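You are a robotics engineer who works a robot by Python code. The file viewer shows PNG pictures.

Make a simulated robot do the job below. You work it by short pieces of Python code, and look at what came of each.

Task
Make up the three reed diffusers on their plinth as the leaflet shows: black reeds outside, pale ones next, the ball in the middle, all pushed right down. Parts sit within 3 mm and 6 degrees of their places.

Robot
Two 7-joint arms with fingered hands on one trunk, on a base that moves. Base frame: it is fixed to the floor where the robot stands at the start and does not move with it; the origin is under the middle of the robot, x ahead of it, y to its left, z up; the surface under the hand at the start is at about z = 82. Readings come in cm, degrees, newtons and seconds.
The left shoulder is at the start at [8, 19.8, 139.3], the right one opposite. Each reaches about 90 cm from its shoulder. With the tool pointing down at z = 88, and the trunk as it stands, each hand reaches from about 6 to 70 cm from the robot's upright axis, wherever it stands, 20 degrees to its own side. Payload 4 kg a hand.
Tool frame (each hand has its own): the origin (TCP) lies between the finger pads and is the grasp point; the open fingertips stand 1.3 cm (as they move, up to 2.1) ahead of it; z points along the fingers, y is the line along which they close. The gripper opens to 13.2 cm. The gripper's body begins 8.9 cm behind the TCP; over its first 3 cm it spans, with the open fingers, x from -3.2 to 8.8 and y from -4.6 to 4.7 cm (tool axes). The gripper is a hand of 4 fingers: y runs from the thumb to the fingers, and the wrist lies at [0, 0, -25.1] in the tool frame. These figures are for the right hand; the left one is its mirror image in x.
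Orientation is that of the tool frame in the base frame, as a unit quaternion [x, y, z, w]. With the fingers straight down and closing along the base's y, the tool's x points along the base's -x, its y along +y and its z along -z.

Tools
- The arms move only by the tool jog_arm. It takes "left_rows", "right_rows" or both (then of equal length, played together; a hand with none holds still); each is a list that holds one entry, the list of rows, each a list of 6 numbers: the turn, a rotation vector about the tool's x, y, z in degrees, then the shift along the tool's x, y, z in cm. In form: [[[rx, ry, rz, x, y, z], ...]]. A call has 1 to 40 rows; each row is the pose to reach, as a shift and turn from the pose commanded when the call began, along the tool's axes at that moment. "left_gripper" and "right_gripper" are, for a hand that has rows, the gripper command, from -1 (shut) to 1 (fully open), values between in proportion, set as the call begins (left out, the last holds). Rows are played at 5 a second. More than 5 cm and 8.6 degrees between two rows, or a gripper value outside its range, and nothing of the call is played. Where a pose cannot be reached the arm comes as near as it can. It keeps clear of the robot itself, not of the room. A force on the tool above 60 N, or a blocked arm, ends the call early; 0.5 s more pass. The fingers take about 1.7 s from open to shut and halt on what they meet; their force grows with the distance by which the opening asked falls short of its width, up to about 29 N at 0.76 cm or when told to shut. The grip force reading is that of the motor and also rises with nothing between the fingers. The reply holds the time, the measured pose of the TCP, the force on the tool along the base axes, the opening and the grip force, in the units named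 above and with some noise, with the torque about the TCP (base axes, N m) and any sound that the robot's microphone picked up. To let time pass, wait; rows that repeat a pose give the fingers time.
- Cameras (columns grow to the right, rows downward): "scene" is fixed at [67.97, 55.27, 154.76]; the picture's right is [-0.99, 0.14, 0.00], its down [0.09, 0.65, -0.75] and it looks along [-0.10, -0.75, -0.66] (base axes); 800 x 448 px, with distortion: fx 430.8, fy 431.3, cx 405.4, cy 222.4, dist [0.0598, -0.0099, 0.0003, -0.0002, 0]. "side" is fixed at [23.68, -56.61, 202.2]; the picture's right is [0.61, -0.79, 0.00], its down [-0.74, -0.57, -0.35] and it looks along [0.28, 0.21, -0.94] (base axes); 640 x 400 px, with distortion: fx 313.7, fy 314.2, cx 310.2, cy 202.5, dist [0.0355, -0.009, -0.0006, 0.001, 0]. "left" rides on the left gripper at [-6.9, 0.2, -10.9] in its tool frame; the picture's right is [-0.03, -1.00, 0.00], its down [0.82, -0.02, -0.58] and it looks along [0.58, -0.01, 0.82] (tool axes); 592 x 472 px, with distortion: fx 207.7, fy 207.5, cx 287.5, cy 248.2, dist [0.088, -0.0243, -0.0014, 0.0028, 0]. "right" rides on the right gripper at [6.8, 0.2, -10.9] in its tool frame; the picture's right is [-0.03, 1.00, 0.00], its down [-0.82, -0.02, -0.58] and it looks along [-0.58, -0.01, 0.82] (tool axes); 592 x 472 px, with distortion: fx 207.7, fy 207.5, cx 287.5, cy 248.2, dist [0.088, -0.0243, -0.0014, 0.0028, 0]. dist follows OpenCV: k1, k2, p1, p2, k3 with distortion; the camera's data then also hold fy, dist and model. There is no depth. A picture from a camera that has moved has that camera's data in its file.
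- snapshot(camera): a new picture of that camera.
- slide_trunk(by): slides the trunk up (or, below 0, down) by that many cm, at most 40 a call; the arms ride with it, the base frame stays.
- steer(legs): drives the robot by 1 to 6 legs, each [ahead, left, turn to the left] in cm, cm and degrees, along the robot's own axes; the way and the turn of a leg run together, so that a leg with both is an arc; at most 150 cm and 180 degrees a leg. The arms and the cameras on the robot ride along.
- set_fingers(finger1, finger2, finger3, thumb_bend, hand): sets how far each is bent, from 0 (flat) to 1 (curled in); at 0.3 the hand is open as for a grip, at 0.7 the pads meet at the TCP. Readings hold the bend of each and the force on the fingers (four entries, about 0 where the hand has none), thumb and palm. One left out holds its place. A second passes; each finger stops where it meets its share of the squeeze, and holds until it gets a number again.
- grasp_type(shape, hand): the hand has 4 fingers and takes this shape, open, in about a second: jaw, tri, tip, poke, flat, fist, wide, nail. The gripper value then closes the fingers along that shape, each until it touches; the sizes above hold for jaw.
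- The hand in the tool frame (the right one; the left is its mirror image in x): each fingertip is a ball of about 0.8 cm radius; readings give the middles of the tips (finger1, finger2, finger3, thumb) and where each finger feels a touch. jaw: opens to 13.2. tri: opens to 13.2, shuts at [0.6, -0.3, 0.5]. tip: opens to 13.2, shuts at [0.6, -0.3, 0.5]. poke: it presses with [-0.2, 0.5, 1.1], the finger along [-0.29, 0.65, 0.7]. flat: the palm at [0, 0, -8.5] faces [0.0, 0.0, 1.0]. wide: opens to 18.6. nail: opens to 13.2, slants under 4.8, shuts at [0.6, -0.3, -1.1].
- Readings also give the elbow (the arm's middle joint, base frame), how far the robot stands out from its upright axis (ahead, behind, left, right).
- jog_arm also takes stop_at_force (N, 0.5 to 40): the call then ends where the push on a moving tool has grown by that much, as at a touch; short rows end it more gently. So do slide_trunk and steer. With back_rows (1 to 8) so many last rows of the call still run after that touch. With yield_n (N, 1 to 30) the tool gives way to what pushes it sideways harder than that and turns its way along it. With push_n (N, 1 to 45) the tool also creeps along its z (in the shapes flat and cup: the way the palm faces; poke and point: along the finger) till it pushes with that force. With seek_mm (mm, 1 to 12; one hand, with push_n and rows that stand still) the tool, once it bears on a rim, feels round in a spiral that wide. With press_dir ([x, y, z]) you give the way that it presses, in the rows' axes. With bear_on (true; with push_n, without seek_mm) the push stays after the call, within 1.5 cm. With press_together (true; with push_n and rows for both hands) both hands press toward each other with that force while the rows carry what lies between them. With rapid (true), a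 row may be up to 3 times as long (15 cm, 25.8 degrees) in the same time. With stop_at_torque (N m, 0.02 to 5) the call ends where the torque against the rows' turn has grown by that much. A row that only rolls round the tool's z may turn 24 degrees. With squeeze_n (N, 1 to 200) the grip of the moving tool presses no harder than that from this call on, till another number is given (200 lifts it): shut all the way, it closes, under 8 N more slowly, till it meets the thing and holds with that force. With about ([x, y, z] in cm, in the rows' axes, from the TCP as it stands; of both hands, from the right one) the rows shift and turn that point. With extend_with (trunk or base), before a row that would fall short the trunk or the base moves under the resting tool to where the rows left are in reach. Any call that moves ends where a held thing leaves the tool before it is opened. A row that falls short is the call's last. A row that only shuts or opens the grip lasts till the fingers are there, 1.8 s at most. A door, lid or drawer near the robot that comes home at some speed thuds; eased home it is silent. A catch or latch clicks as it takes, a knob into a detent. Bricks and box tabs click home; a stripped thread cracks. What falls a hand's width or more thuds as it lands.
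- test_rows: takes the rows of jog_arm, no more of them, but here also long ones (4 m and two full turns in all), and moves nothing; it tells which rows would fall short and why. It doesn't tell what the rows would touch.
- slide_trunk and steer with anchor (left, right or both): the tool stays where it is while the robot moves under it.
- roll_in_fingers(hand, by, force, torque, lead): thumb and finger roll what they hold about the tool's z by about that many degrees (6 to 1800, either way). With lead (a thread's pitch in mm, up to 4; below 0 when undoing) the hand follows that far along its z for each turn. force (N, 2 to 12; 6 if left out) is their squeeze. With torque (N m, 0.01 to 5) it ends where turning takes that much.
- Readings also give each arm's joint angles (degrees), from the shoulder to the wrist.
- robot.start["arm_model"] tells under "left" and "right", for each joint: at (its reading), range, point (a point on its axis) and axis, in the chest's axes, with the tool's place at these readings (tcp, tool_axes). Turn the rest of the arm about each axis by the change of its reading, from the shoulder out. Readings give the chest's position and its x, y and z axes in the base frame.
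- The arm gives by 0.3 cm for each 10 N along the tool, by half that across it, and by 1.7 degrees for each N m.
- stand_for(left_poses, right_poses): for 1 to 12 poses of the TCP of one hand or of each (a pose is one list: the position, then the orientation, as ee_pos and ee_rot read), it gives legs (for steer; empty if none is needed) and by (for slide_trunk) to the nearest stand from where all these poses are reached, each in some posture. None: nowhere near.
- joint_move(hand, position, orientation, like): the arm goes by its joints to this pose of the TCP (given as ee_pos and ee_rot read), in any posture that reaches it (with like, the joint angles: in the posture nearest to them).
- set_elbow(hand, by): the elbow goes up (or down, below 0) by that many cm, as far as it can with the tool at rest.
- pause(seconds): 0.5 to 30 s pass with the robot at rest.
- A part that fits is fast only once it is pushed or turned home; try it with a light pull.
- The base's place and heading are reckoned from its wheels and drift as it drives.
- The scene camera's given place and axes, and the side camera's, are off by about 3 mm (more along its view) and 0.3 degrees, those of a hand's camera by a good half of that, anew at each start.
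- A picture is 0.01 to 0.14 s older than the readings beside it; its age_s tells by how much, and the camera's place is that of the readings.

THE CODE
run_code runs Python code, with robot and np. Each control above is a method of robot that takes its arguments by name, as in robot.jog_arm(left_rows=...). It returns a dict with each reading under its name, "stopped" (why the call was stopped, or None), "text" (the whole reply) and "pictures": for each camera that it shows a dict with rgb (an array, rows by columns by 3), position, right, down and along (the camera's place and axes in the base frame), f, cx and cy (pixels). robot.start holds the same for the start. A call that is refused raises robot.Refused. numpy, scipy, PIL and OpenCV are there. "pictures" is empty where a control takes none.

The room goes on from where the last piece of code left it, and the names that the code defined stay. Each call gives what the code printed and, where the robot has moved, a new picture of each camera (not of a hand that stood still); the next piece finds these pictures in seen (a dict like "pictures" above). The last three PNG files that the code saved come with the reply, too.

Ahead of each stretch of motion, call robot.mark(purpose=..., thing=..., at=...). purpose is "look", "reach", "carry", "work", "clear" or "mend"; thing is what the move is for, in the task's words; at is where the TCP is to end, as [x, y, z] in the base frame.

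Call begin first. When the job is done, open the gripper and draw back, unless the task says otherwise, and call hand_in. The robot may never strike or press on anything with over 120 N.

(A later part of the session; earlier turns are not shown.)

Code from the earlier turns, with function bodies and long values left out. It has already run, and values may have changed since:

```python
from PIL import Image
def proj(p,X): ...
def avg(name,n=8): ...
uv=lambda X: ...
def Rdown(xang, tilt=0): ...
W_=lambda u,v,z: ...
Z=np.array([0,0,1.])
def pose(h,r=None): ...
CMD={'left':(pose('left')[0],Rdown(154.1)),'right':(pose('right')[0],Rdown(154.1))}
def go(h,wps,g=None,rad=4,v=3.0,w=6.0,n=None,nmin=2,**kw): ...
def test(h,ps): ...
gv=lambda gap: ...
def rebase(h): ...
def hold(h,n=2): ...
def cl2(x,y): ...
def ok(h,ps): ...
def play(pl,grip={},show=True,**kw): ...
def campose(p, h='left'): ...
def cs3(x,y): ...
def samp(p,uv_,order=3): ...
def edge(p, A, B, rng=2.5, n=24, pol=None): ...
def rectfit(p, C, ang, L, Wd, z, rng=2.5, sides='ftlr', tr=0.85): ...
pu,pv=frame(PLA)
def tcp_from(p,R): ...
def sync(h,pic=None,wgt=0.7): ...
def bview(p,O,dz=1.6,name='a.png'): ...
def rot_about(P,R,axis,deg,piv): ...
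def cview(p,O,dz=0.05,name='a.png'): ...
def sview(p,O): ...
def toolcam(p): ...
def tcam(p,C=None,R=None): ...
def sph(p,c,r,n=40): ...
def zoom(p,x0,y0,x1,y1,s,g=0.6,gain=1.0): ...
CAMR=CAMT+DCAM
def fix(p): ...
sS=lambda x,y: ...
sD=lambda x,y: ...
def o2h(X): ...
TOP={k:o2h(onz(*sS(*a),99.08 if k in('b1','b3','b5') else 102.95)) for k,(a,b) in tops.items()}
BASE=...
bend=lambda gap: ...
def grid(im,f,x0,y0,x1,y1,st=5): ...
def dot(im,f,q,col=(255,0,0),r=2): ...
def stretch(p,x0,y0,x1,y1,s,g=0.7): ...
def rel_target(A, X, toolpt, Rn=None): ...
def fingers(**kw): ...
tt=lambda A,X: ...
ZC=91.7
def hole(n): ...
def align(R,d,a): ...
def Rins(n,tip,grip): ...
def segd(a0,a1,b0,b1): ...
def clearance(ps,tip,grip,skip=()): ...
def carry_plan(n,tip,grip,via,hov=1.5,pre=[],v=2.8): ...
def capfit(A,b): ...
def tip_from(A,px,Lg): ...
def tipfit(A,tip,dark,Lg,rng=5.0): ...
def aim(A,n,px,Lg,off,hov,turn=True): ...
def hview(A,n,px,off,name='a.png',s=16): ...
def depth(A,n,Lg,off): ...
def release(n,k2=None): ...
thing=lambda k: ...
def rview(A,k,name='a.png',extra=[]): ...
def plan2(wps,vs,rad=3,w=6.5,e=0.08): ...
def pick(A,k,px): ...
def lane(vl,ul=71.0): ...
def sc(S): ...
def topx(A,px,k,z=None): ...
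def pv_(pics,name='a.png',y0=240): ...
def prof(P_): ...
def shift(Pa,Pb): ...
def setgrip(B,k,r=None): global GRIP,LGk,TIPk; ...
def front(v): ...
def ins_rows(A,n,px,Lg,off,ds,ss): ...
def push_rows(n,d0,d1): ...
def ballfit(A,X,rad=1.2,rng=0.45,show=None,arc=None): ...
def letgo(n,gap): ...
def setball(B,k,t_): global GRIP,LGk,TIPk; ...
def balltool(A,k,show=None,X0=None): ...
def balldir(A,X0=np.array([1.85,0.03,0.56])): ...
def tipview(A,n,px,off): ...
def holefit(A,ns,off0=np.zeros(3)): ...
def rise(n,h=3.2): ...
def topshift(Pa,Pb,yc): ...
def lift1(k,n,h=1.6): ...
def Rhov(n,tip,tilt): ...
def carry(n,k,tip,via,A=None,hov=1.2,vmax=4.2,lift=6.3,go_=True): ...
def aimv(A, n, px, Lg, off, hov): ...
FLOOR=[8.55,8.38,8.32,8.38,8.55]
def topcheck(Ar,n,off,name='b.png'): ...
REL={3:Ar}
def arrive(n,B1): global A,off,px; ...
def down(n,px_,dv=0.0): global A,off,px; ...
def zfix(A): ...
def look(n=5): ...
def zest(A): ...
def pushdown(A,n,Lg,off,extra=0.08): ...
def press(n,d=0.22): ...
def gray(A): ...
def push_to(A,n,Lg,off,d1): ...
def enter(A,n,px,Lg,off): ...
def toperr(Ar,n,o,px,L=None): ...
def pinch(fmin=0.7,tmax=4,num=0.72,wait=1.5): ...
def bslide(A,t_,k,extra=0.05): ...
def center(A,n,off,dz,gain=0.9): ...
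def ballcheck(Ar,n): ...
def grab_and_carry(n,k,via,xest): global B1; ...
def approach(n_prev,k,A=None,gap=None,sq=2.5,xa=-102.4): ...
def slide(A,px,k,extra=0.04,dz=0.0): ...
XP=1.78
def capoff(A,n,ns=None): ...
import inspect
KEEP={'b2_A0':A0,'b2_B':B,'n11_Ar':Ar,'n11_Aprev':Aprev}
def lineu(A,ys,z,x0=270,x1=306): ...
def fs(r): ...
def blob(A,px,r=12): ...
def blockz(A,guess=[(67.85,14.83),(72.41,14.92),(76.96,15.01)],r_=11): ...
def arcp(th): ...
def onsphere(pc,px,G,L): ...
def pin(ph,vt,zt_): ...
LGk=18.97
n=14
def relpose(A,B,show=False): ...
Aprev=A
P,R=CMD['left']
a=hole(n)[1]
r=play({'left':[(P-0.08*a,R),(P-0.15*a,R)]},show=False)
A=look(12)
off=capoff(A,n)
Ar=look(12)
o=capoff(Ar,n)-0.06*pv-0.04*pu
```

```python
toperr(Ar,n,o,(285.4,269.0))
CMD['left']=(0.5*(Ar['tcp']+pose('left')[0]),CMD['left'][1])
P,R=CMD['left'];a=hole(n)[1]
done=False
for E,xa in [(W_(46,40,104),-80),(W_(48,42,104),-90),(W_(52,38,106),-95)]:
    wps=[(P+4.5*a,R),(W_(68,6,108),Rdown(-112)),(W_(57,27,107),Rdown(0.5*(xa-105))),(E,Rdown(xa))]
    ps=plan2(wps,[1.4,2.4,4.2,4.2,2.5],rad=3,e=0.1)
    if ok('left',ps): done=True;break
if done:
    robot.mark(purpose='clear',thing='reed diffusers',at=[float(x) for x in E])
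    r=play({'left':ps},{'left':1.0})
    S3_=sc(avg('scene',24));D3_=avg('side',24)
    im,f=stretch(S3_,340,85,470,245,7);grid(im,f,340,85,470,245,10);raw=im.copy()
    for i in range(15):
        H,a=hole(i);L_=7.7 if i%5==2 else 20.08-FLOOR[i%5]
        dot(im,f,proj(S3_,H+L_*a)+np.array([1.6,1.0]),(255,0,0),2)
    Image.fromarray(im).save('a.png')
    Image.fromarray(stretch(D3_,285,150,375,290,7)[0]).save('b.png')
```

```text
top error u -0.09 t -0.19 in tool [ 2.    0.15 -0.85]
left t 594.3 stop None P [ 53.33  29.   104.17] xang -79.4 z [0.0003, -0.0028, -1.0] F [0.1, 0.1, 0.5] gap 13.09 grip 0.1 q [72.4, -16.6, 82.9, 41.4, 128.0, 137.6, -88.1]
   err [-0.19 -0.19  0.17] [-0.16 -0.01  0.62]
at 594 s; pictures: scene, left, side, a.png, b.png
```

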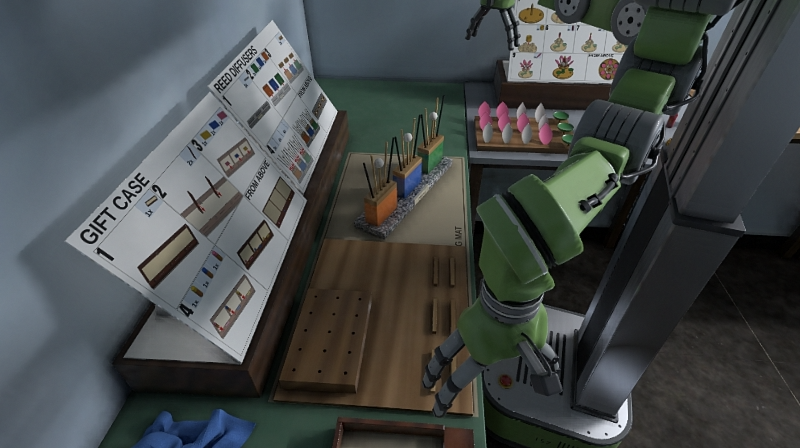

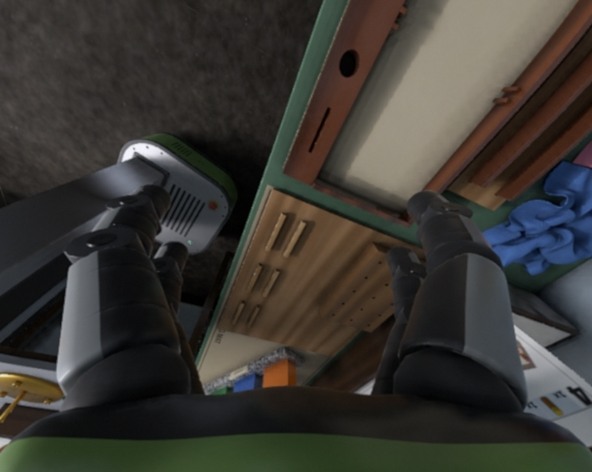

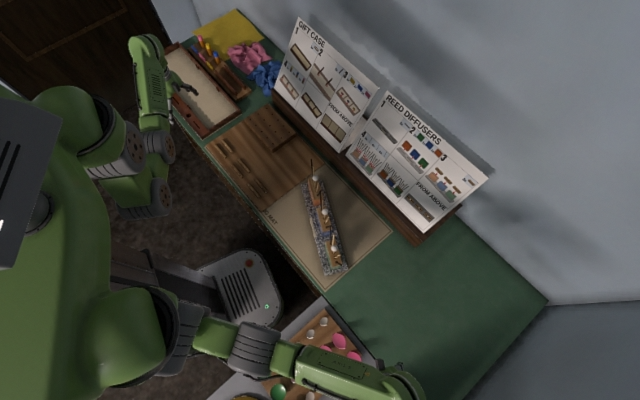

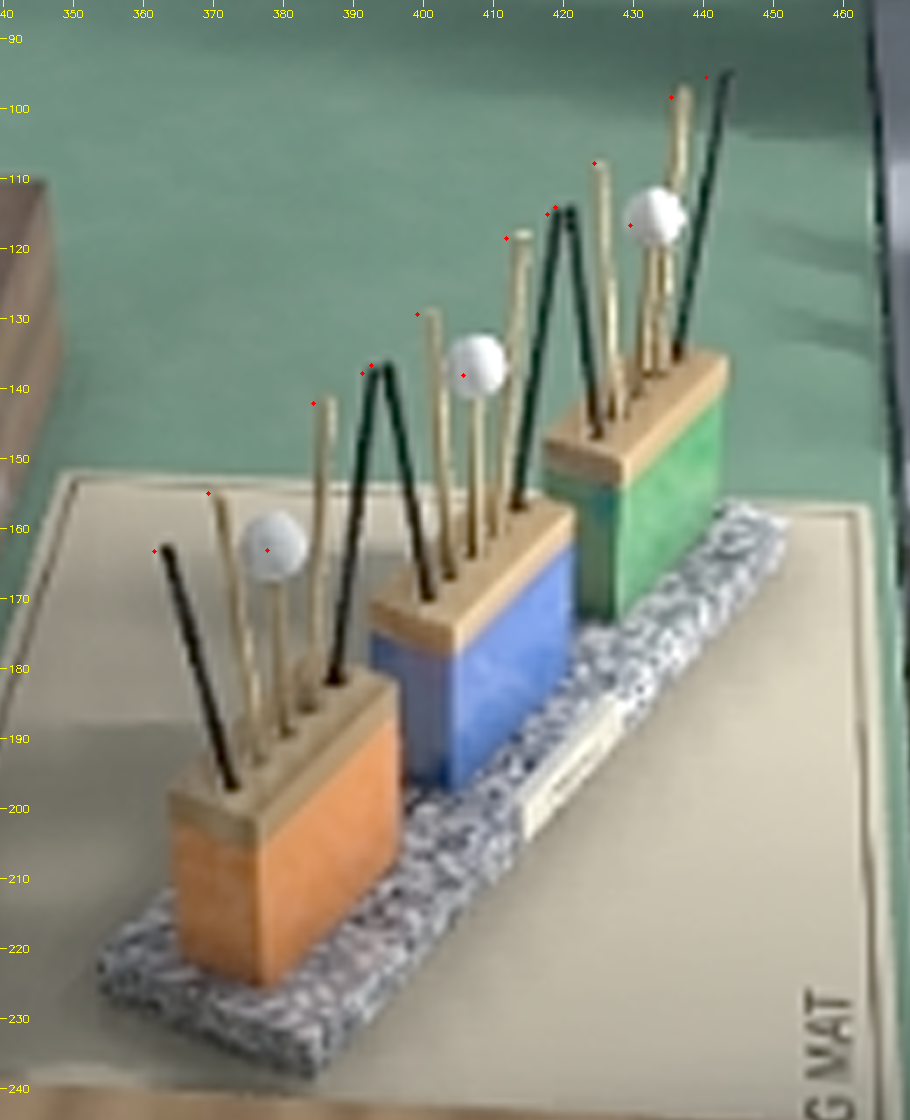

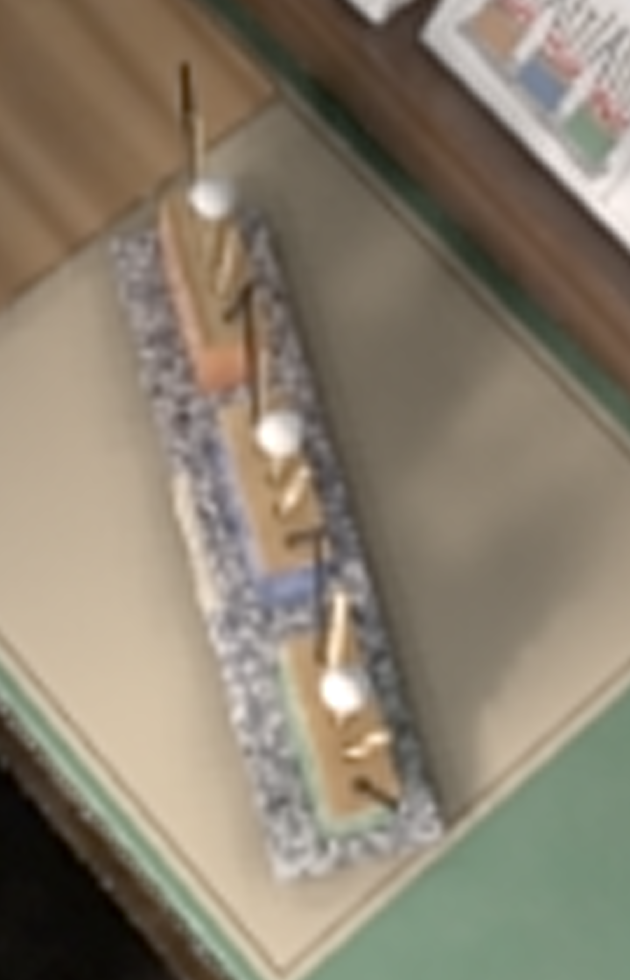

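```python
ims=[]
for b,(x0,y0) in zip(range(3),[(410,88),(385,108),(355,130)]):
    x1,y1=x0+42,y0+74
    im,f=stretch(S3_,x0,y0,x1,y1,11,0.8);grid(im,f,x0,y0,x1,y1,4);ims.append(im)
Image.fromarray(np.hstack(ims)).save('a.png')
for i in range(15):
    H,a=hole(i);L_=7.7 if i%5==2 else 20.08-FLOOR[i%5]
    print(i,proj(S3_,H),proj(S3_,H+L_*a),' side',proj(D3_,H),proj(D3_,H+L_*a))
def cen(P_,px,r=6,ch=2):
    g=np.asarray(P_['rgb'],float)[...,ch];x,y=px
    for it in range(3):
        xi,yi=int(round(x)),int(round(y));yy,xx=np.mgrid[yi-r:yi+r+1,xi-r:xi+r+1];sub=g[yi-r:yi+r+1,xi-r:xi+r+1]
        m=np.hypot(xx-x,yy-y)<=r;bg=np.median(sub[np.hypot(xx-x,yy-y)>r-0.8]);hi=np.percentile(sub[m],70)
        w=np.clip((sub-bg)/(hi-bg)*2.5-0.6,0,1)*m;x,y=(w*xx).sum()/w.sum(),(w*yy).sum()/w.sum()
    return np.array([x,y])
print([cen(S3_,p,6) for p in [(433.1,115.3),(407.7,136.8),(378.6,162.6)]])
print([cen(D3_,p,4) for p in [(333.4,248.2),(324.2,211.5),(314.6,178)]])
```

```text
0 [432.48 135.5 ] [438.85  94.52]  side [335.47 259.42] [340.63 261.59]
1 [429.74 138.18] [433.83  97.41]  side [334.1 254.7] [337.96 251.9 ]
2 [426.96 140.89] [427.93 115.71]  side [332.75 250.05] [334.31 245.22]
3 [424.14 143.65] [422.9  106.79]  side [331.42 245.46] [332.47 233.3 ]
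4 [421.25 146.47] [417.2  113.19]  side [330.1  240.89] [329.78 224.81]
5 [410.47 157.  ] [416.15 114.1 ]  side [325.48 224.96] [329.31 223.22]
6 [407.32 160.07] [410.27 117.61]  side [324.22 220.61] [326.84 214.21]
7 [404.13 163.19] [404.06 137.17]  side [322.98 216.32] [323.83 209.45]
8 [400.87 166.37] [397.55 128.5 ]  side [321.75 212.08] [321.82 197.16]
9 [397.52 169.63] [390.96 135.77]  side [320.53 207.85] [319.39 189.52]
10 [385.02 181.82] [389.73 136.83]  side [316.26 193.1 ] [318.96 188.06]
11 [381.34 185.4 ] [382.74 141.14]  side [315.1  189.06] [316.65 179.62]
12 [377.61 189.04] [376.18 162.18]  side [313.95 185.08] [314.19 176.48]
13 [373.8  192.75] [367.71 153.96]  side [312.81 181.14] [312.03 163.89]
14 [369.88 196.56] [359.97 162.34]  side [311.67 177.21] [309.83 156.96]
[array([433.5, 115.1]), array([407.9 , 136.76]), array([379.45, 159.43])]
[array([333.26, 248.27]), array([324.3 , 211.58]), array([314.59, 177.71])]
at 594 s; pictures: a.png
```

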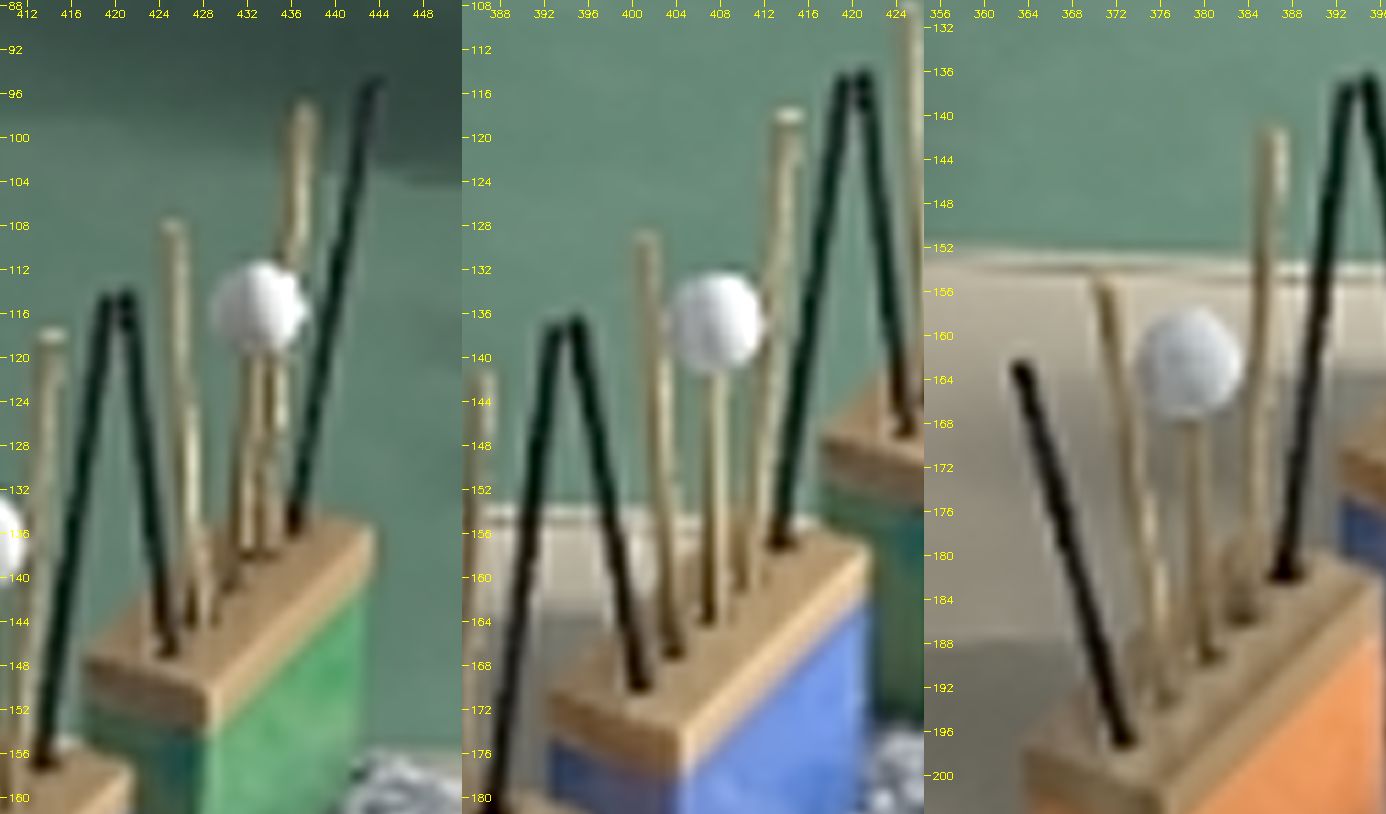

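```python
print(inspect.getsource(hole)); print(REL if isinstance(REL,(dict,list)) else '')
def overlay(P_,o,x0,y0,x1,y1,s):
    im,f=stretch(P_,x0,y0,x1,y1,s,0.7);grid(im,f,x0,y0,x1,y1,5)
    for b in range(2):
        C=hole(5*b+2)[0]+o
        for su in (-1,1):
            dot(im,f,proj(P_,C+su*1.6*pu+np.linspace(-4.9,4.9,12)[:,None]*pv),(0,255,255),1)
    for i in range(10):
        H,a=hole(i);L_=7.7 if i%5==2 else 20.08-FLOOR[i%5]
        dot(im,f,proj(P_,H+o+L_*a),(255,0,0) if i%5==2 else (0,255,0),2)
    return im
ims=[]
for nm,nn,y0 in [('n12_hov',12,268),('n13_hov',13,258),('n14_Ar',14,275),('n11_Ar',11,280)]:
    P_=KEEP[nm];o=capoff(P_,nn);ims.append(overlay(P_,o,262,y0,302,y0+112,8))
Image.fromarray(np.hstack(ims)).save('a.png')
```

```text
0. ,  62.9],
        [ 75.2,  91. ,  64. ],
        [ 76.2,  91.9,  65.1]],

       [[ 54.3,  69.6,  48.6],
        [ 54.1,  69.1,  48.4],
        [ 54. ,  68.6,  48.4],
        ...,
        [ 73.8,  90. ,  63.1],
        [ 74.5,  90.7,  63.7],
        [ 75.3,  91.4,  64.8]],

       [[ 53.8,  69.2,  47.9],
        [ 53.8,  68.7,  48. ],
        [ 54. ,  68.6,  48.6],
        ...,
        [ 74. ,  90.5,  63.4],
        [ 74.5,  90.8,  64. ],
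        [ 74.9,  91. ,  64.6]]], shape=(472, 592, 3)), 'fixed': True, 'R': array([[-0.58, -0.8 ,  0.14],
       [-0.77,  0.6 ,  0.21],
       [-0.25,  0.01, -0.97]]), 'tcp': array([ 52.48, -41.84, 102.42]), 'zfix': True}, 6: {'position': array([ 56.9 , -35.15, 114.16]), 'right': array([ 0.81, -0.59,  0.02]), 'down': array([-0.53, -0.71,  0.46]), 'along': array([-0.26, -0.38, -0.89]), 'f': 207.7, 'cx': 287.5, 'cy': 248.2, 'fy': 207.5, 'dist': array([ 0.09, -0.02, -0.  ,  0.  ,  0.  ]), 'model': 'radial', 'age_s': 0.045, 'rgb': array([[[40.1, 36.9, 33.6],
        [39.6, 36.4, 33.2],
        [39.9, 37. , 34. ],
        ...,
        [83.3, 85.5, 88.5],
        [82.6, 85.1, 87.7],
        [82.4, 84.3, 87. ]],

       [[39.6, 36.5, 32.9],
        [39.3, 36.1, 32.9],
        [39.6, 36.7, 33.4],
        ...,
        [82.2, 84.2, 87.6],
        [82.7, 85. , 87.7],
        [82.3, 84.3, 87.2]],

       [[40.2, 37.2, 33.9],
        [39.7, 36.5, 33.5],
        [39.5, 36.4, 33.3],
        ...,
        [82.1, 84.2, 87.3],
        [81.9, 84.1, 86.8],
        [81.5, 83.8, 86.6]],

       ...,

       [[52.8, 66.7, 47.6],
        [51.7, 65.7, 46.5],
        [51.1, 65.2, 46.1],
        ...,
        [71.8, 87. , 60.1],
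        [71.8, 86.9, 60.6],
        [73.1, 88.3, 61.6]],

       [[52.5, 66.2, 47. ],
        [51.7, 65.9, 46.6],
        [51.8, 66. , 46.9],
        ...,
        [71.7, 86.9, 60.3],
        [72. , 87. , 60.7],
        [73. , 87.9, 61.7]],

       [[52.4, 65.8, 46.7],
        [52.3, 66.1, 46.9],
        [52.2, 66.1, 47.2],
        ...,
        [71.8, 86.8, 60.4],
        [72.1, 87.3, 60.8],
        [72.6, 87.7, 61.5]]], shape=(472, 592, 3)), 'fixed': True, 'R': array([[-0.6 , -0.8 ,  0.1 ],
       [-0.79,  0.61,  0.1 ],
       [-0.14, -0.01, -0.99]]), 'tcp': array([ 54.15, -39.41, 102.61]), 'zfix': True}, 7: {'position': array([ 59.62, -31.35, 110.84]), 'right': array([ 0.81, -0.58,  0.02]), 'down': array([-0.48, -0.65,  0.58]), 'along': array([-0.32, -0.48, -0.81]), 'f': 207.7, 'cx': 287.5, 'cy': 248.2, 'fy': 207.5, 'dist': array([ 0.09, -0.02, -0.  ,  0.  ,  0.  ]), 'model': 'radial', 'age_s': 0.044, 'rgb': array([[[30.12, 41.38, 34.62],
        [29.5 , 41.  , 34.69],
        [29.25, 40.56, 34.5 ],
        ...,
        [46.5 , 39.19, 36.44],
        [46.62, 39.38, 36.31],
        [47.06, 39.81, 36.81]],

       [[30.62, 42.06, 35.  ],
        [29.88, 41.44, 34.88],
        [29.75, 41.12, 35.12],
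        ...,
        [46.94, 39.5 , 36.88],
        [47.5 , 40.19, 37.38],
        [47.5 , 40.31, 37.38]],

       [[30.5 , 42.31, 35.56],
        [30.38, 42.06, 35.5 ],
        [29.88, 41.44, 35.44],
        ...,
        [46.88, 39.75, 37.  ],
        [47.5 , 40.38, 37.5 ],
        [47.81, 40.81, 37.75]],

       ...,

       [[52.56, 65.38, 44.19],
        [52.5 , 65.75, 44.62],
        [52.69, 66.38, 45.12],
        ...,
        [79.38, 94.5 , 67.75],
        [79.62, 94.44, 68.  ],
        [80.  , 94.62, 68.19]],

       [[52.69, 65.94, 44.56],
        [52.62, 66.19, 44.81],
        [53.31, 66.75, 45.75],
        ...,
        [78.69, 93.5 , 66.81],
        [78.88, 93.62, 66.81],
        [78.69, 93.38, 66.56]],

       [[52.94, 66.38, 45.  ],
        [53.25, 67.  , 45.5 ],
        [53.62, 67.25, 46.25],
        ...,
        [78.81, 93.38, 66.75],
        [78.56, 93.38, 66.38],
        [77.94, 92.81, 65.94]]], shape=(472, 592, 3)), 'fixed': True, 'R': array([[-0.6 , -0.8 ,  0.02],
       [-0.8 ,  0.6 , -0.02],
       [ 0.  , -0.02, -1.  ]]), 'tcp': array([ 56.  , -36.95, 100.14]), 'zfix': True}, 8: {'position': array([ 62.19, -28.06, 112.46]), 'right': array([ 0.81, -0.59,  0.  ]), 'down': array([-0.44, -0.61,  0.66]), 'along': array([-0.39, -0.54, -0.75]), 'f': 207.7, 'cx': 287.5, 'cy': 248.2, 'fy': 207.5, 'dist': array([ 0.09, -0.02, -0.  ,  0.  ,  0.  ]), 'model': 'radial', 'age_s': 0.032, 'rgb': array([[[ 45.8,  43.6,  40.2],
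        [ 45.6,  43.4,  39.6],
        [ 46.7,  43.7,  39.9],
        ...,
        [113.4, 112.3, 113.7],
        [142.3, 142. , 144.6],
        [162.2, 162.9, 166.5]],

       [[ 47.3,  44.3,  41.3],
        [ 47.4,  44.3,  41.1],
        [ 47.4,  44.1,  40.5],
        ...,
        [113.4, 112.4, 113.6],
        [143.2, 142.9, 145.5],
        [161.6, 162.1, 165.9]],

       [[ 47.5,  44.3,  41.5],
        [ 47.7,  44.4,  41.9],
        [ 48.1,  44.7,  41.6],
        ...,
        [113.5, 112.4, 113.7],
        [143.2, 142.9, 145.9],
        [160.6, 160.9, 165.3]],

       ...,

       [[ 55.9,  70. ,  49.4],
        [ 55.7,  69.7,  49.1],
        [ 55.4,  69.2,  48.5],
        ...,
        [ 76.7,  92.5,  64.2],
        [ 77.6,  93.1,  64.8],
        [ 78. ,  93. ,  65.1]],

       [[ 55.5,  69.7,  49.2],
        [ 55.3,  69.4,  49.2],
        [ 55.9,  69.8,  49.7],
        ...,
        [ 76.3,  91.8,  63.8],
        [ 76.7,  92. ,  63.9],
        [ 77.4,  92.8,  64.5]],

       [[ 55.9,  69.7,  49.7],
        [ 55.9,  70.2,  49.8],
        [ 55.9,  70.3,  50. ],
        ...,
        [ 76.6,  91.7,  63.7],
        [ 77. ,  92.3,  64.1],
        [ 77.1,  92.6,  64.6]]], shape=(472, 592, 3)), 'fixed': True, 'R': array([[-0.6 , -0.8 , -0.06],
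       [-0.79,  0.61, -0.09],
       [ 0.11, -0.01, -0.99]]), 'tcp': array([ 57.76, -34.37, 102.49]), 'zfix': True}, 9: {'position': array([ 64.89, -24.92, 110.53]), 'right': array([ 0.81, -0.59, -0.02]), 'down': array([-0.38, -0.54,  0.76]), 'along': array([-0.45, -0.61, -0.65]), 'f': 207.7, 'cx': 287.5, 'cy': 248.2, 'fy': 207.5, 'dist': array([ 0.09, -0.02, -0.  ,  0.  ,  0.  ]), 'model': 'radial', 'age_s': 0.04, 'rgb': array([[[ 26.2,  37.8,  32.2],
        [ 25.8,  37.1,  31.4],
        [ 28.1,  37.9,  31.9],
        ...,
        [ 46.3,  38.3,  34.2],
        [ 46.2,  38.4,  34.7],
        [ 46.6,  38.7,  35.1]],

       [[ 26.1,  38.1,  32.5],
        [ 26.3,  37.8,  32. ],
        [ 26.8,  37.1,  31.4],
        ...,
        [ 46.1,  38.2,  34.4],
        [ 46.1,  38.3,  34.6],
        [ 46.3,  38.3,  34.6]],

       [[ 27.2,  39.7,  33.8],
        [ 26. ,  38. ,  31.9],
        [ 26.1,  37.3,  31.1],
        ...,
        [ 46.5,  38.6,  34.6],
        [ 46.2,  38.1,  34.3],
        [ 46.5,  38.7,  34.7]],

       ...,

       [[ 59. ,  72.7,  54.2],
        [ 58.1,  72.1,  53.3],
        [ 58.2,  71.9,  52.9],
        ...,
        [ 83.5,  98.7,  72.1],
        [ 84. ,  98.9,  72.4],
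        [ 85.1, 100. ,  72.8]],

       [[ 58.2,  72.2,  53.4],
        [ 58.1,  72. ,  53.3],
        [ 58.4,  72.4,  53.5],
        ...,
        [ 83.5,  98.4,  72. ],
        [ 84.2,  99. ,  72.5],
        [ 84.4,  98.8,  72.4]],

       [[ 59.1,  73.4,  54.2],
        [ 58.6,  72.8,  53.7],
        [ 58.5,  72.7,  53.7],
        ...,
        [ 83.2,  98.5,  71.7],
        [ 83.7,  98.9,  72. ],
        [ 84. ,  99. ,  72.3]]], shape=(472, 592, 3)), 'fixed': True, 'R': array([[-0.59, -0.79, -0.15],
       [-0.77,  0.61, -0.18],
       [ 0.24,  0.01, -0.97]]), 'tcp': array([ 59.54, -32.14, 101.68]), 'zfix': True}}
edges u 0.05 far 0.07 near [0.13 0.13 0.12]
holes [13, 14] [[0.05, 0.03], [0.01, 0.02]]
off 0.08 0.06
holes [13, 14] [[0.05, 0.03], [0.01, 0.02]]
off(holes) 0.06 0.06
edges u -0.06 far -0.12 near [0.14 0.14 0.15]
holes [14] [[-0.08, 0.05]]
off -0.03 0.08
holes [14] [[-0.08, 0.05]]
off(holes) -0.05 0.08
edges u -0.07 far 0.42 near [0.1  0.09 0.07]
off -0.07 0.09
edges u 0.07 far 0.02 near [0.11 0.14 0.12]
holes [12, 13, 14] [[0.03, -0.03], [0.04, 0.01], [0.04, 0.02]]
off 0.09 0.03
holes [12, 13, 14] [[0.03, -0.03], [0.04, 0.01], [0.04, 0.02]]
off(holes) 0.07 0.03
at 594 s; pictures: a.png
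```

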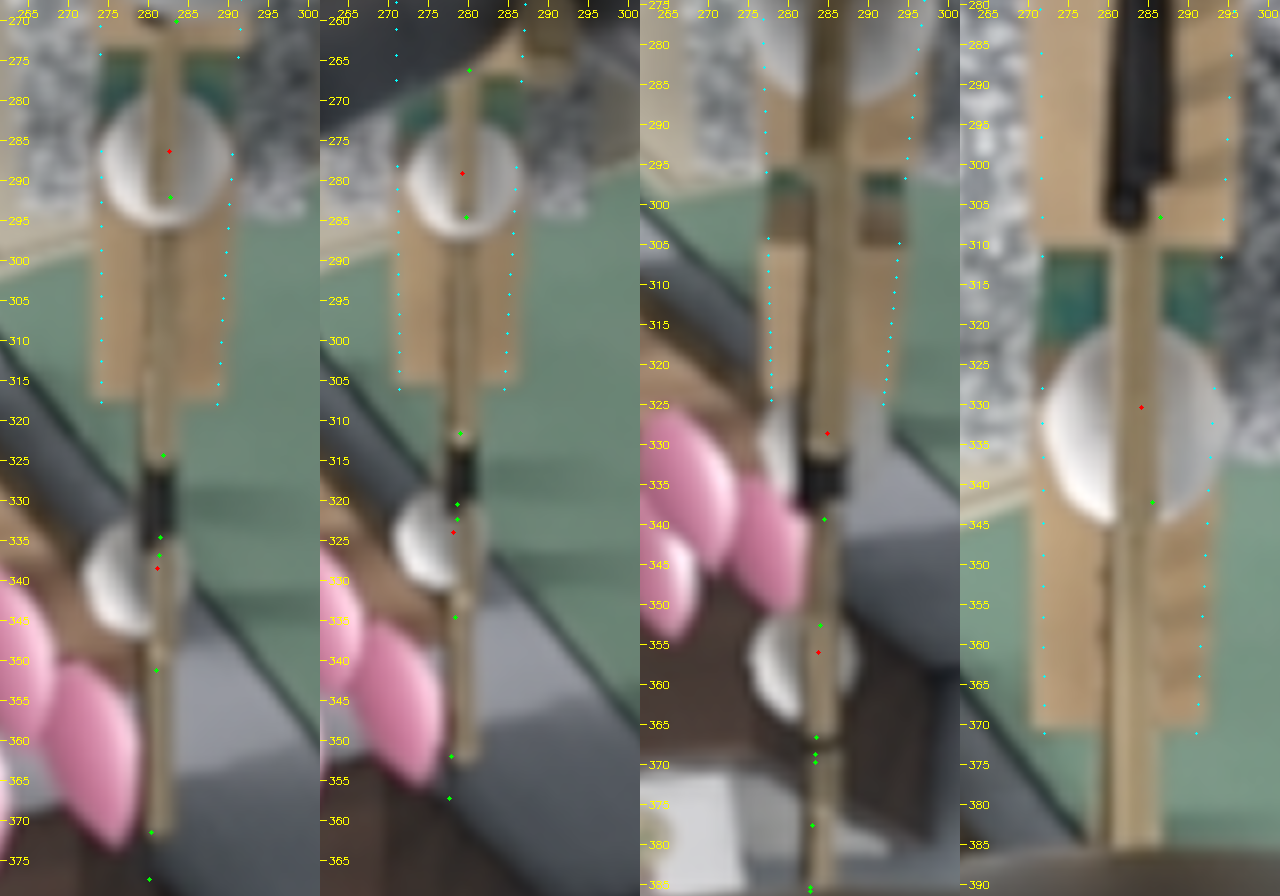

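```python
print(list(REL.keys()))
import io,contextlib
def q_(f,*a,**k):
    with contextlib.redirect_stdout(io.StringIO()): return f(*a,**k)
def overlay2(P_,o,x0,y0,x1,y1,s,ns=range(10)):
    im,f=stretch(P_,x0,y0,x1,y1,s,0.7);grid(im,f,x0,y0,x1,y1,10)
    for b in range(3):
        C=hole(5*b+2)[0]+o
        for su in (-1,1):
            dot(im,f,proj(P_,C+su*1.8*pu+np.linspace(-4.9,4.9,12)[:,None]*pv),(0,255,255),1)
    for i in ns:
        H,a=hole(i);L_=7.7 if i%5==2 else 20.08-FLOOR[i%5]
        dot(im,f,proj(P_,H+o+L_*a),(255,0,0) if i%5==2 else (0,255,0),2)
    return im
ims=[]
for nn in sorted(REL.keys())[:5]:
    P_=REL[nn];o=q_(capoff,P_,nn);ims.append(overlay2(P_,o,262,250,308,392,6,range(nn+1)));print(nn,o@pu,o@pv)
Image.fromarray(np.hstack(ims)).save('a.png')
im,f=stretch(D3_,318,215,350,275,15,0.8);grid(im,f,318,215,350,275,2)
for i in range(5):
    H,a=hole(i);L_=7.7 if i%5==2 else 20.08-FLOOR[i%5]
    dot(im,f,proj(D3_,H+L_*a),(255,0,0),2);dot(im,f,proj(D3_,H),(0,255,0),2)
Image.fromarray(im).save('b.png')
```

```text
[3, 4, 5, 6, 7, 8, 9]
3 0.055442302440374104 -0.1424374802229749
4 0.26755423380635557 -0.05786396082950865
5 0.21583225062589048 0.05626419125990077
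6 0.06639674584462178 -0.08920393814778997
7 0.02387310675032353 -0.024497202836706523
at 594 s; pictures: a.png, b.png
```

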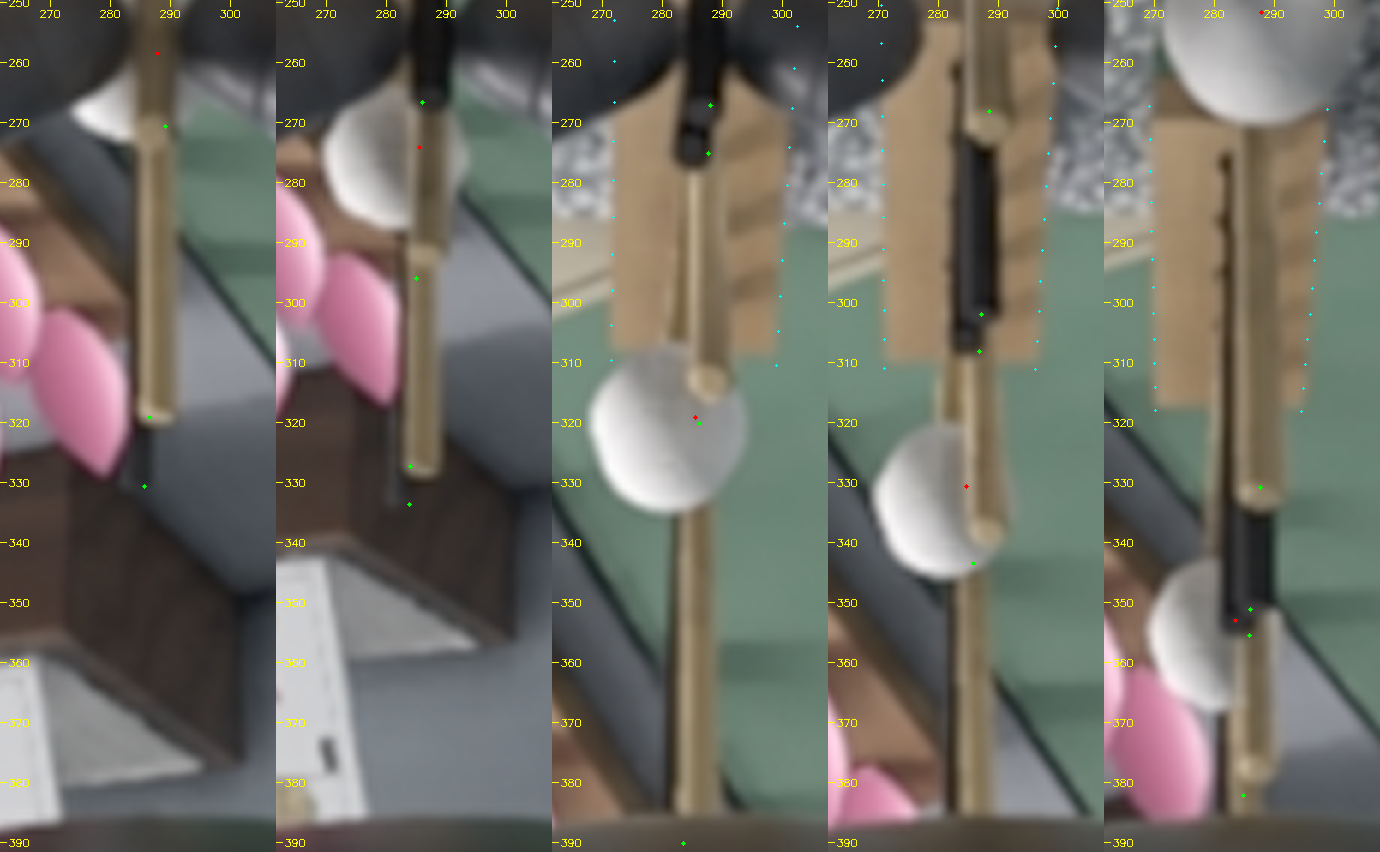

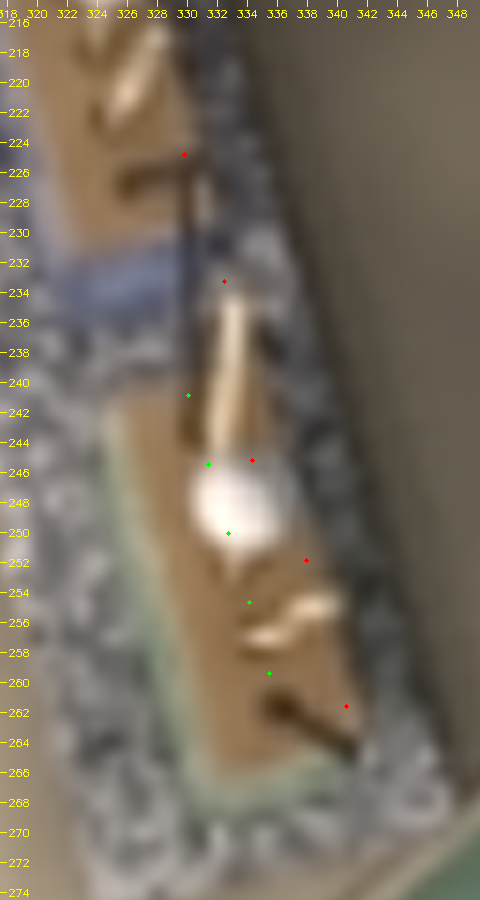

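```python
PICS=[(nn,REL[nn]) for nn in sorted(REL)]+[(11,KEEP['n11_Ar']),(12,KEEP['n12_hov']),(12,KEEP['n12_Ar']),(13,KEEP['n13_hov']),(13,KEEP['n13_Ar']),(14,KEEP['n14_Ar'])]
OS=[q_(capoff,P_,nn) for nn,P_ in PICS]
for bi in (2,7,12):
    print('ball',bi)
    for (nn,P_),o in zip(PICS,OS):
        if nn<bi: continue
        M=hole(bi)[0]+o+7.7*Z;q=proj(P_,M)
        if q[1]>372: continue
        try:
            C,w,al,ni=ballfit(P_,M+(-0.35*pu if bi==2 else 0*pu),1.15,rng=0.3)
            X=C+w*(M[2]-C[2])/w[2];e=X-M
            print('  pic',nn,'inl',ni,'u %.2f v %.2f'%(e@pu,e@pv),'r %.2f'%(np.linalg.norm(X-C)*np.sin(al)),'elev %.0f'%np.degrees(np.arcsin(-w[2])))
        except Exception as ex_: print('  pic',nn,'fail')
for nn,i,px_ in [(3,3,(287.5,271.5)),(4,3,(286,291.5)),(5,3,(288.3,313.3)),(6,3,(288.0,338)),(7,3,(286.8,377.5)),(3,1,(287.7,318.7)),(4,1,(285.8,328.3)),(5,4,(284.8,274.5)),(6,4,(284.5,306)),(5,5,(286.5,268)),(6,5,(286.5,301)),(6,6,(288.5,271)),(7,6,(287.6,332.3)),(3,0,(284.3,330)),(4,0,(281.5,333))]:
    j=[a_ for a_,_ in PICS].index(nn);print('pic',nn,'reed',i,end=' ');toperr(REL[nn],i,OS[j],px_)
```

```text
ball 2
  pic 3 inl 10 u -0.29 v 0.00 r 1.27 elev 43
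  pic 4 inl 43 u -0.36 v -0.30 r 1.15 elev 33
  pic 5 inl 50 u -0.38 v -0.16 r 1.14 elev 50
  pic 6 inl 42 u -0.32 v -0.26 r 1.16 elev 41
  pic 7 inl 37 u -0.31 v -0.34 r 1.15 elev 28
  pic 8 inl 32 u -0.33 v -0.26 r 1.18 elev 27
  pic 9 inl 31 u -0.30 v -0.39 r 1.21 elev 20
  pic 12 inl 42 u -0.41 v -0.30 r 1.16 elev 31
  pic 13 inl 34 u -0.30 v -0.19 r 1.12 elev 31
  pic 13 inl 22 u -0.28 v -0.53 r 1.24 elev 16
  pic 14 inl 32 u -0.31 v -0.53 r 1.20 elev 15
ball 7
  pic 7 inl 45 u 0.03 v -0.14 r 1.15 elev 53
  pic 8 inl 18 u -0.03 v -0.08 r 1.16 elev 46
  pic 9 inl 39 u 0.02 v -0.29 r 1.15 elev 33
  pic 11 inl 50 u -0.05 v -0.26 r 1.15 elev 41
  pic 12 inl 54 u -0.07 v -0.19 r 1.16 elev 43
  pic 12 inl 40 u -0.06 v -0.24 r 1.15 elev 27
  pic 13 inl 55 u 0.05 v -0.15 r 1.16 elev 43
  pic 13 inl 34 u 0.00 v -0.33 r 1.16 elev 22
  pic 14 inl 24 u -0.03 v -0.26 r 1.14 elev 21
ball 12
  pic 12 inl 1 u 0.02 v 0.03 r 1.11 elev 67
  pic 12 inl 56 u -0.06 v 0.25 r 1.14 elev 53
  pic 13 inl 37 u 0.07 v 0.29 r 1.14 elev 63
  pic 13 inl 14 u -0.04 v 0.25 r 1.16 elev 39
  pic 14 inl 32 u -0.07 v 0.16 r 1.19 elev 34
pic 3 reed 3 top error u -0.10 t -0.09 in tool [ 2.08  0.02 -0.99]
pic 4 reed 3 top error u 0.06 t 0.54 in tool [ 4.42  0.07 -0.48]
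pic 5 reed 3 top error u 0.13 t 0.50 in tool [ 4.72 -0.1  -2.08]
pic 6 reed 3 top error u 0.15 t 0.51 in tool [ 8.   -0.16 -1.76]
pic 7 reed 3 top error u 0.15 t 0.58 in tool [11.13 -0.14 -3.05]
pic 3 reed 1 top error u 0.10 t 0.08 in tool [ 8.12 -0.15 -0.01]
pic 4 reed 1 top error u 0.18 t -0.43 in tool [11.42 -0.05  1.32]
pic 5 reed 4 top error u -0.18 t 0.03 in tool [ 2.27  0.18 -1.06]
pic 6 reed 4 top error u -0.17 t 0.16 in tool [ 5.35  0.15 -0.99]
pic 5 reed 5 top error u -0.09 t -0.08 in tool [ 1.84  0.08 -0.94]
pic 6 reed 5 top error u -0.04 t 0.11 in tool [ 4.83  0.02 -0.98]
pic 6 reed 6 top error u 0.01 t -0.23 in tool [ 2.06 -0.05 -0.97]
pic 7 reed 6 top error u 0.01 t -0.21 in tool [ 5.18 -0.06 -3.13]
pic 3 reed 0 top error u -0.13 t 0.24 in tool [10.94  0.1   0.82]
pic 4 reed 0 top error u -0.23 t 0.71 in tool [13.28  0.37  2.02]
at 594 s; pictures: none, as the robot has not moved
```

```python
n=3;k='r3';H,a=hole(n);tv=np.cross(a,pu);print(tv@pv)
BASE[k]=H.copy();TOP[k]=H+a*11.69+0.52*tv+0.14*pu;print(uv(TOP[k]))
RG=np.array([np.cross(-pu,-Z),-pu,-Z]).T;print(RG[:,0]@pv,np.degrees(np.arctan2(RG[1,0],RG[0,0])))
Gt=TOP[k]+(BASE[k]-TOP[k])*1.1/11.7
Ef=Gt-RG@np.array([XP,0.02,0.45])
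Eh=Ef+2.8*Z
wps=[(W_(57,29,107.5),Rdown(-95)),(W_(68,5,109),Rdown(-110)),(W_(64,-20,109),Rdown(-123)),(Eh+3.2*Z+1.0*pv,RG),(Eh,RG)]
ps=plan2(wps,[2.0,4.3,4.5,4.3,2.0,0.9],rad=4,e=0.08);print(len(ps),min(p[2] for p,_ in ps[8:-4]))
robot.mark(purpose='mend',thing='pale reed of the green diffuser',at=[float(x) for x in Ef])
if ok('left',ps+[(Ef,RG),(Ef-3.6*Z-3.3*pv,RG)]):
    r=play({'left':ps},{'left':gv(2.4)},squeeze_n=2.5);fs(r)
    G0=look(16);KEEP['G0']=G0
    o=capoff(G0,4)
    Image.fromarray(overlay2(G0,o,256,150,320,340,5,range(10))).save('a.png');rview(G0,k,'b.png')
```

```text
0.9925461516413221
[ 58.02 -34.21 103.24]
-1.0000000000000002 -127.55000000000001
26 108.120102020503
left t 600.5 stop None P [ 50.52 -44.85 105.3 ] xang -127.0 z [0.0009, -0.0018, -1.0] F [-0.3, 0.0, 0.1] gap 2.42 grip 0.0 q [-32.5, 12.5, 54.5, 42.7, 125.1, 141.3, -33.5]
   err [ 0.22 -0.24 -0.1 ] [-0.1  -0.05  0.53]
{'left_finger_gap': 2.42, 'left_bend': [0.63, 0.63, 0.63, 0.62], 'left_finger forces': [0.1, 0.1, 0.1, 0.0, 0.0, 0.1], 'left_fingertips': [[-1.81, 1.94, 0.55], [1.78, 2.02, 0.51], [1.88, -2.04, 0.47], [-1.9, -2.05, 0.52]]}
edges u 0.02 far -0.20 near [0.08 0.08 0.08]
off 0.02 0.08
top px [283.89 239.96]
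at 601 s; pictures: scene, left, side, a.png, b.png
```

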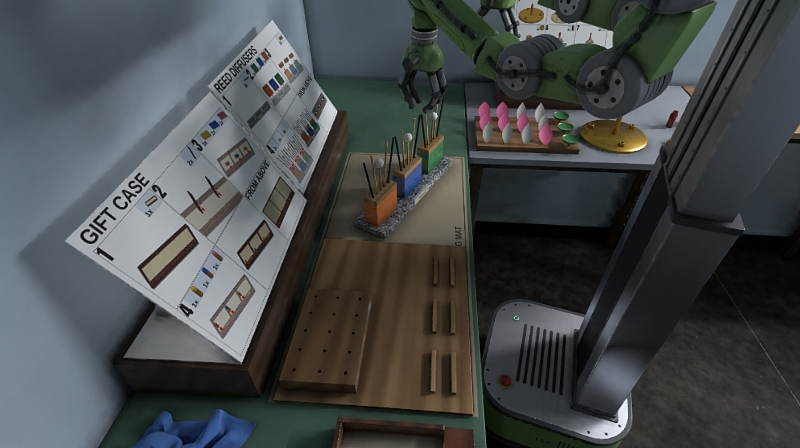

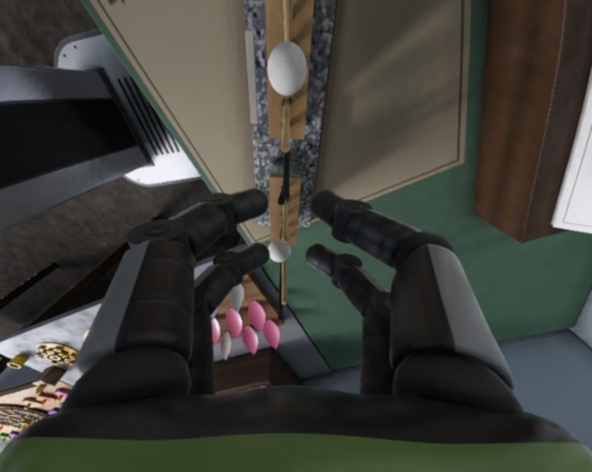

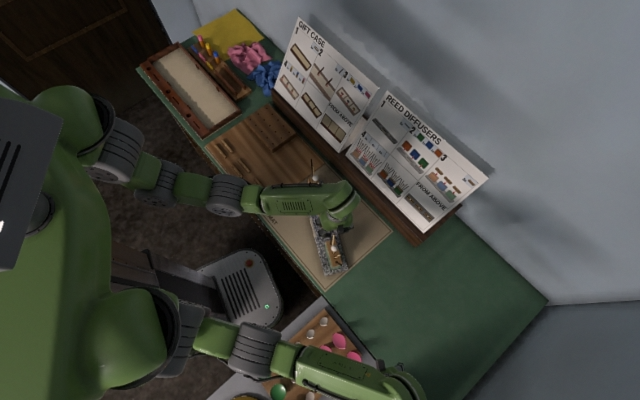

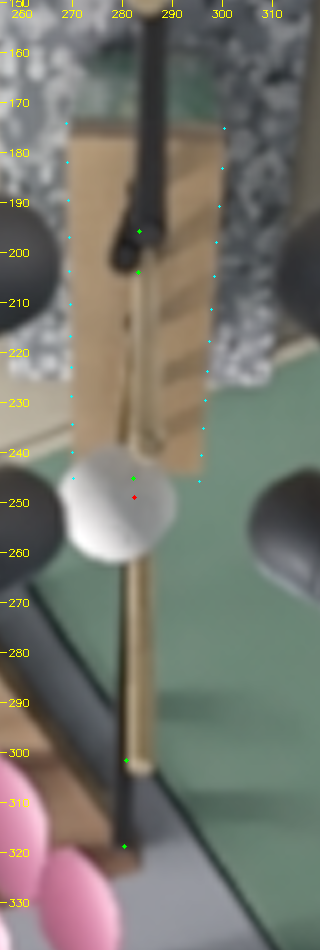

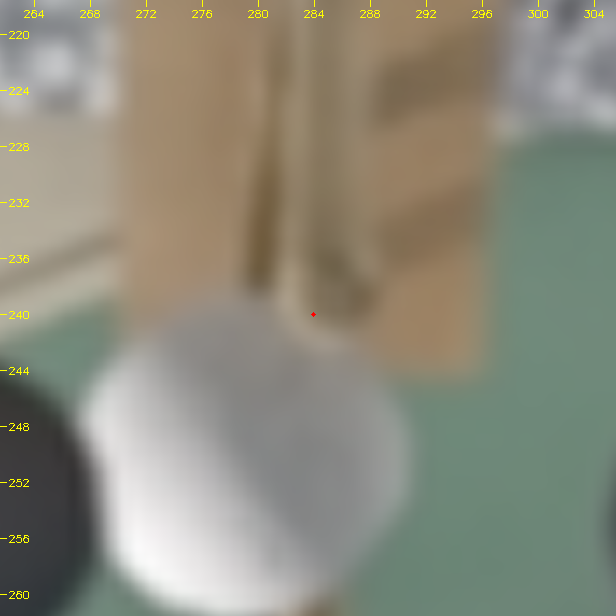

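```python
for i,px_ in [(0,(280,319)),(1,(283.6,303)),(3,(285.2,239.0)),(4,(280.5,201)),(5,(285,196.3))]:
    print(i,end=' ');toperr(G0,i,o,px_)
C,w,al,ni=ballfit(G0,hole(2)[0]+o+7.7*Z-0.35*pu,1.15,rng=0.3);X=C+w*1.15/np.sin(al);e=X-hole(2)[0]-o;print('ball',ni,e@pu,e@pv,e[2])
X=C+w*(ZC+7.7-C[2])/w[2];e=X-hole(2)[0]-o;print('ball at 7.7',e@pu,e@pv)
ims=[]
for (x0,y0) in [(268,186),(268,226),(268,292)]:
    im,f=stretch(G0,x0,y0,x0+30,y0+36,14);grid(im,f,x0,y0,x0+30,y0+36,2);ims.append(im)
Image.fromarray(np.hstack(ims)).save('a.png')
t_,g_=topx(G0,(285.2,239.0),k)
```

```text
0 top error u -0.04 t -0.05 in tool [11.57  0.55  2.45]
1 top error u 0.26 t -0.21 in tool [8.65 0.21 2.04]
3 top error u 0.21 t 0.53 in tool [1.65 0.2  2.07]
4 top error u -0.19 t 0.19 in tool [-1.1   0.57  2.48]
5 top error u 0.10 t -0.03 in tool [-1.45  0.27  2.44]
ball 55 -0.3354280922520133 -0.22096690895592724 7.6044329826927
ball at 7.7 -0.3329557333420374 -0.15173753537451734
top in tool [1.65 0.2  2.08] at pinch [1.36 0.16 0.45] z 105.32
at 601 s; pictures: a.png
```

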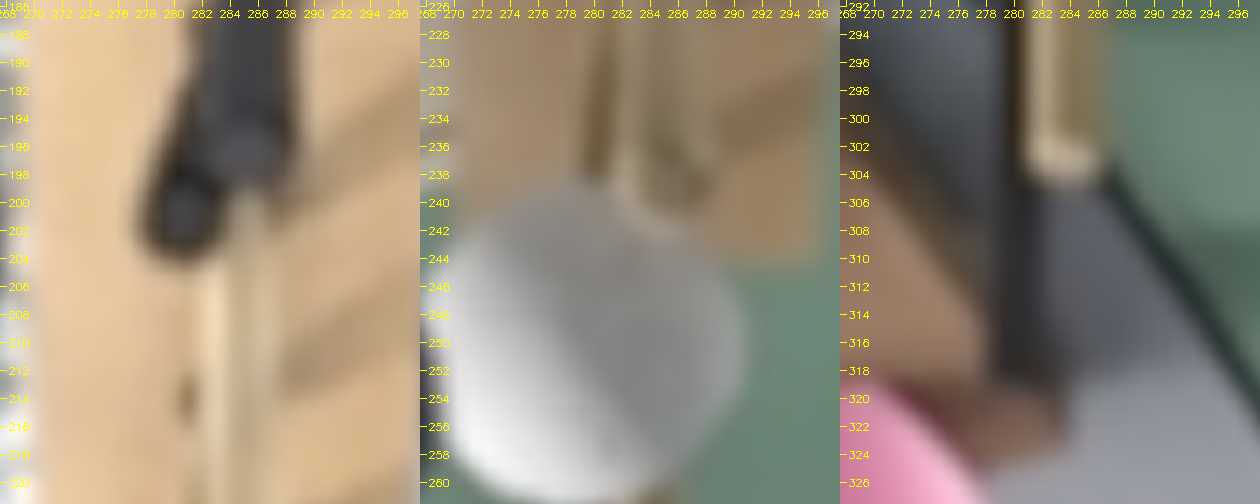

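```python
b_=tt(G0,BASE[k]+o);Gt=t_+(b_-t_)*1.1/np.linalg.norm(b_-t_);d=Gt-np.array([XP,0.02,0.45]);print(d)
P,R=CMD['left']
r=go('left',[(P+R@(d*np.array([1,1,0.3])),R),(P+R@d,R)],v=0.8,rad=0.5);fs(r)
G1=look(16);KEEP['G1']=G1;o=capoff(G1,4)
zt=G1['tcp'][2]-TOP[k][2];q=proj(tcam(G1,CAMR),np.array([XP-0.18,0.0,zt]))
x0,y0=272,246;im,f=stretch(G1,x0,y0,x0+32,y0+32,22);grid(im,f,x0,y0,x0+32,y0+32,2);dot(im,f,q,(0,255,0),3);Image.fromarray(im).save('a.png');print(zt,q)
```

```text
[0.05 0.2  2.72]
left t 601.9 stop None P [ 50.49 -44.8  102.65] xang -127.0 z [0.0, 0.0, -1.0] F [0.1, -0.1, 0.2] gap 2.42 grip 0.2 q [-32.6, 12.6, 49.6, 44.9, 128.7, 136.4, -29.9]
   err [ 0.38 -0.27 -0.04] [0.   0.   0.53]
{'left_finger_gap': 2.42, 'left_bend': [0.63, 0.63, 0.63, 0.62], 'left_finger forces': [0.0, 0.1, 0.0, 0.1, 0.0, 0.0], 'left_fingertips': [[-1.81, 1.94, 0.55], [1.78, 2.02, 0.51], [1.88, -2.04, 0.47], [-1.9, -2.05, 0.52]]}
edges u 0.01 far -0.19 near [ 0.29 -0.09 -0.09]
off 0.01 -0.09
-0.6879218095346147 [287.96 262.45]
at 602 s; pictures: scene, left, side, a.png
```

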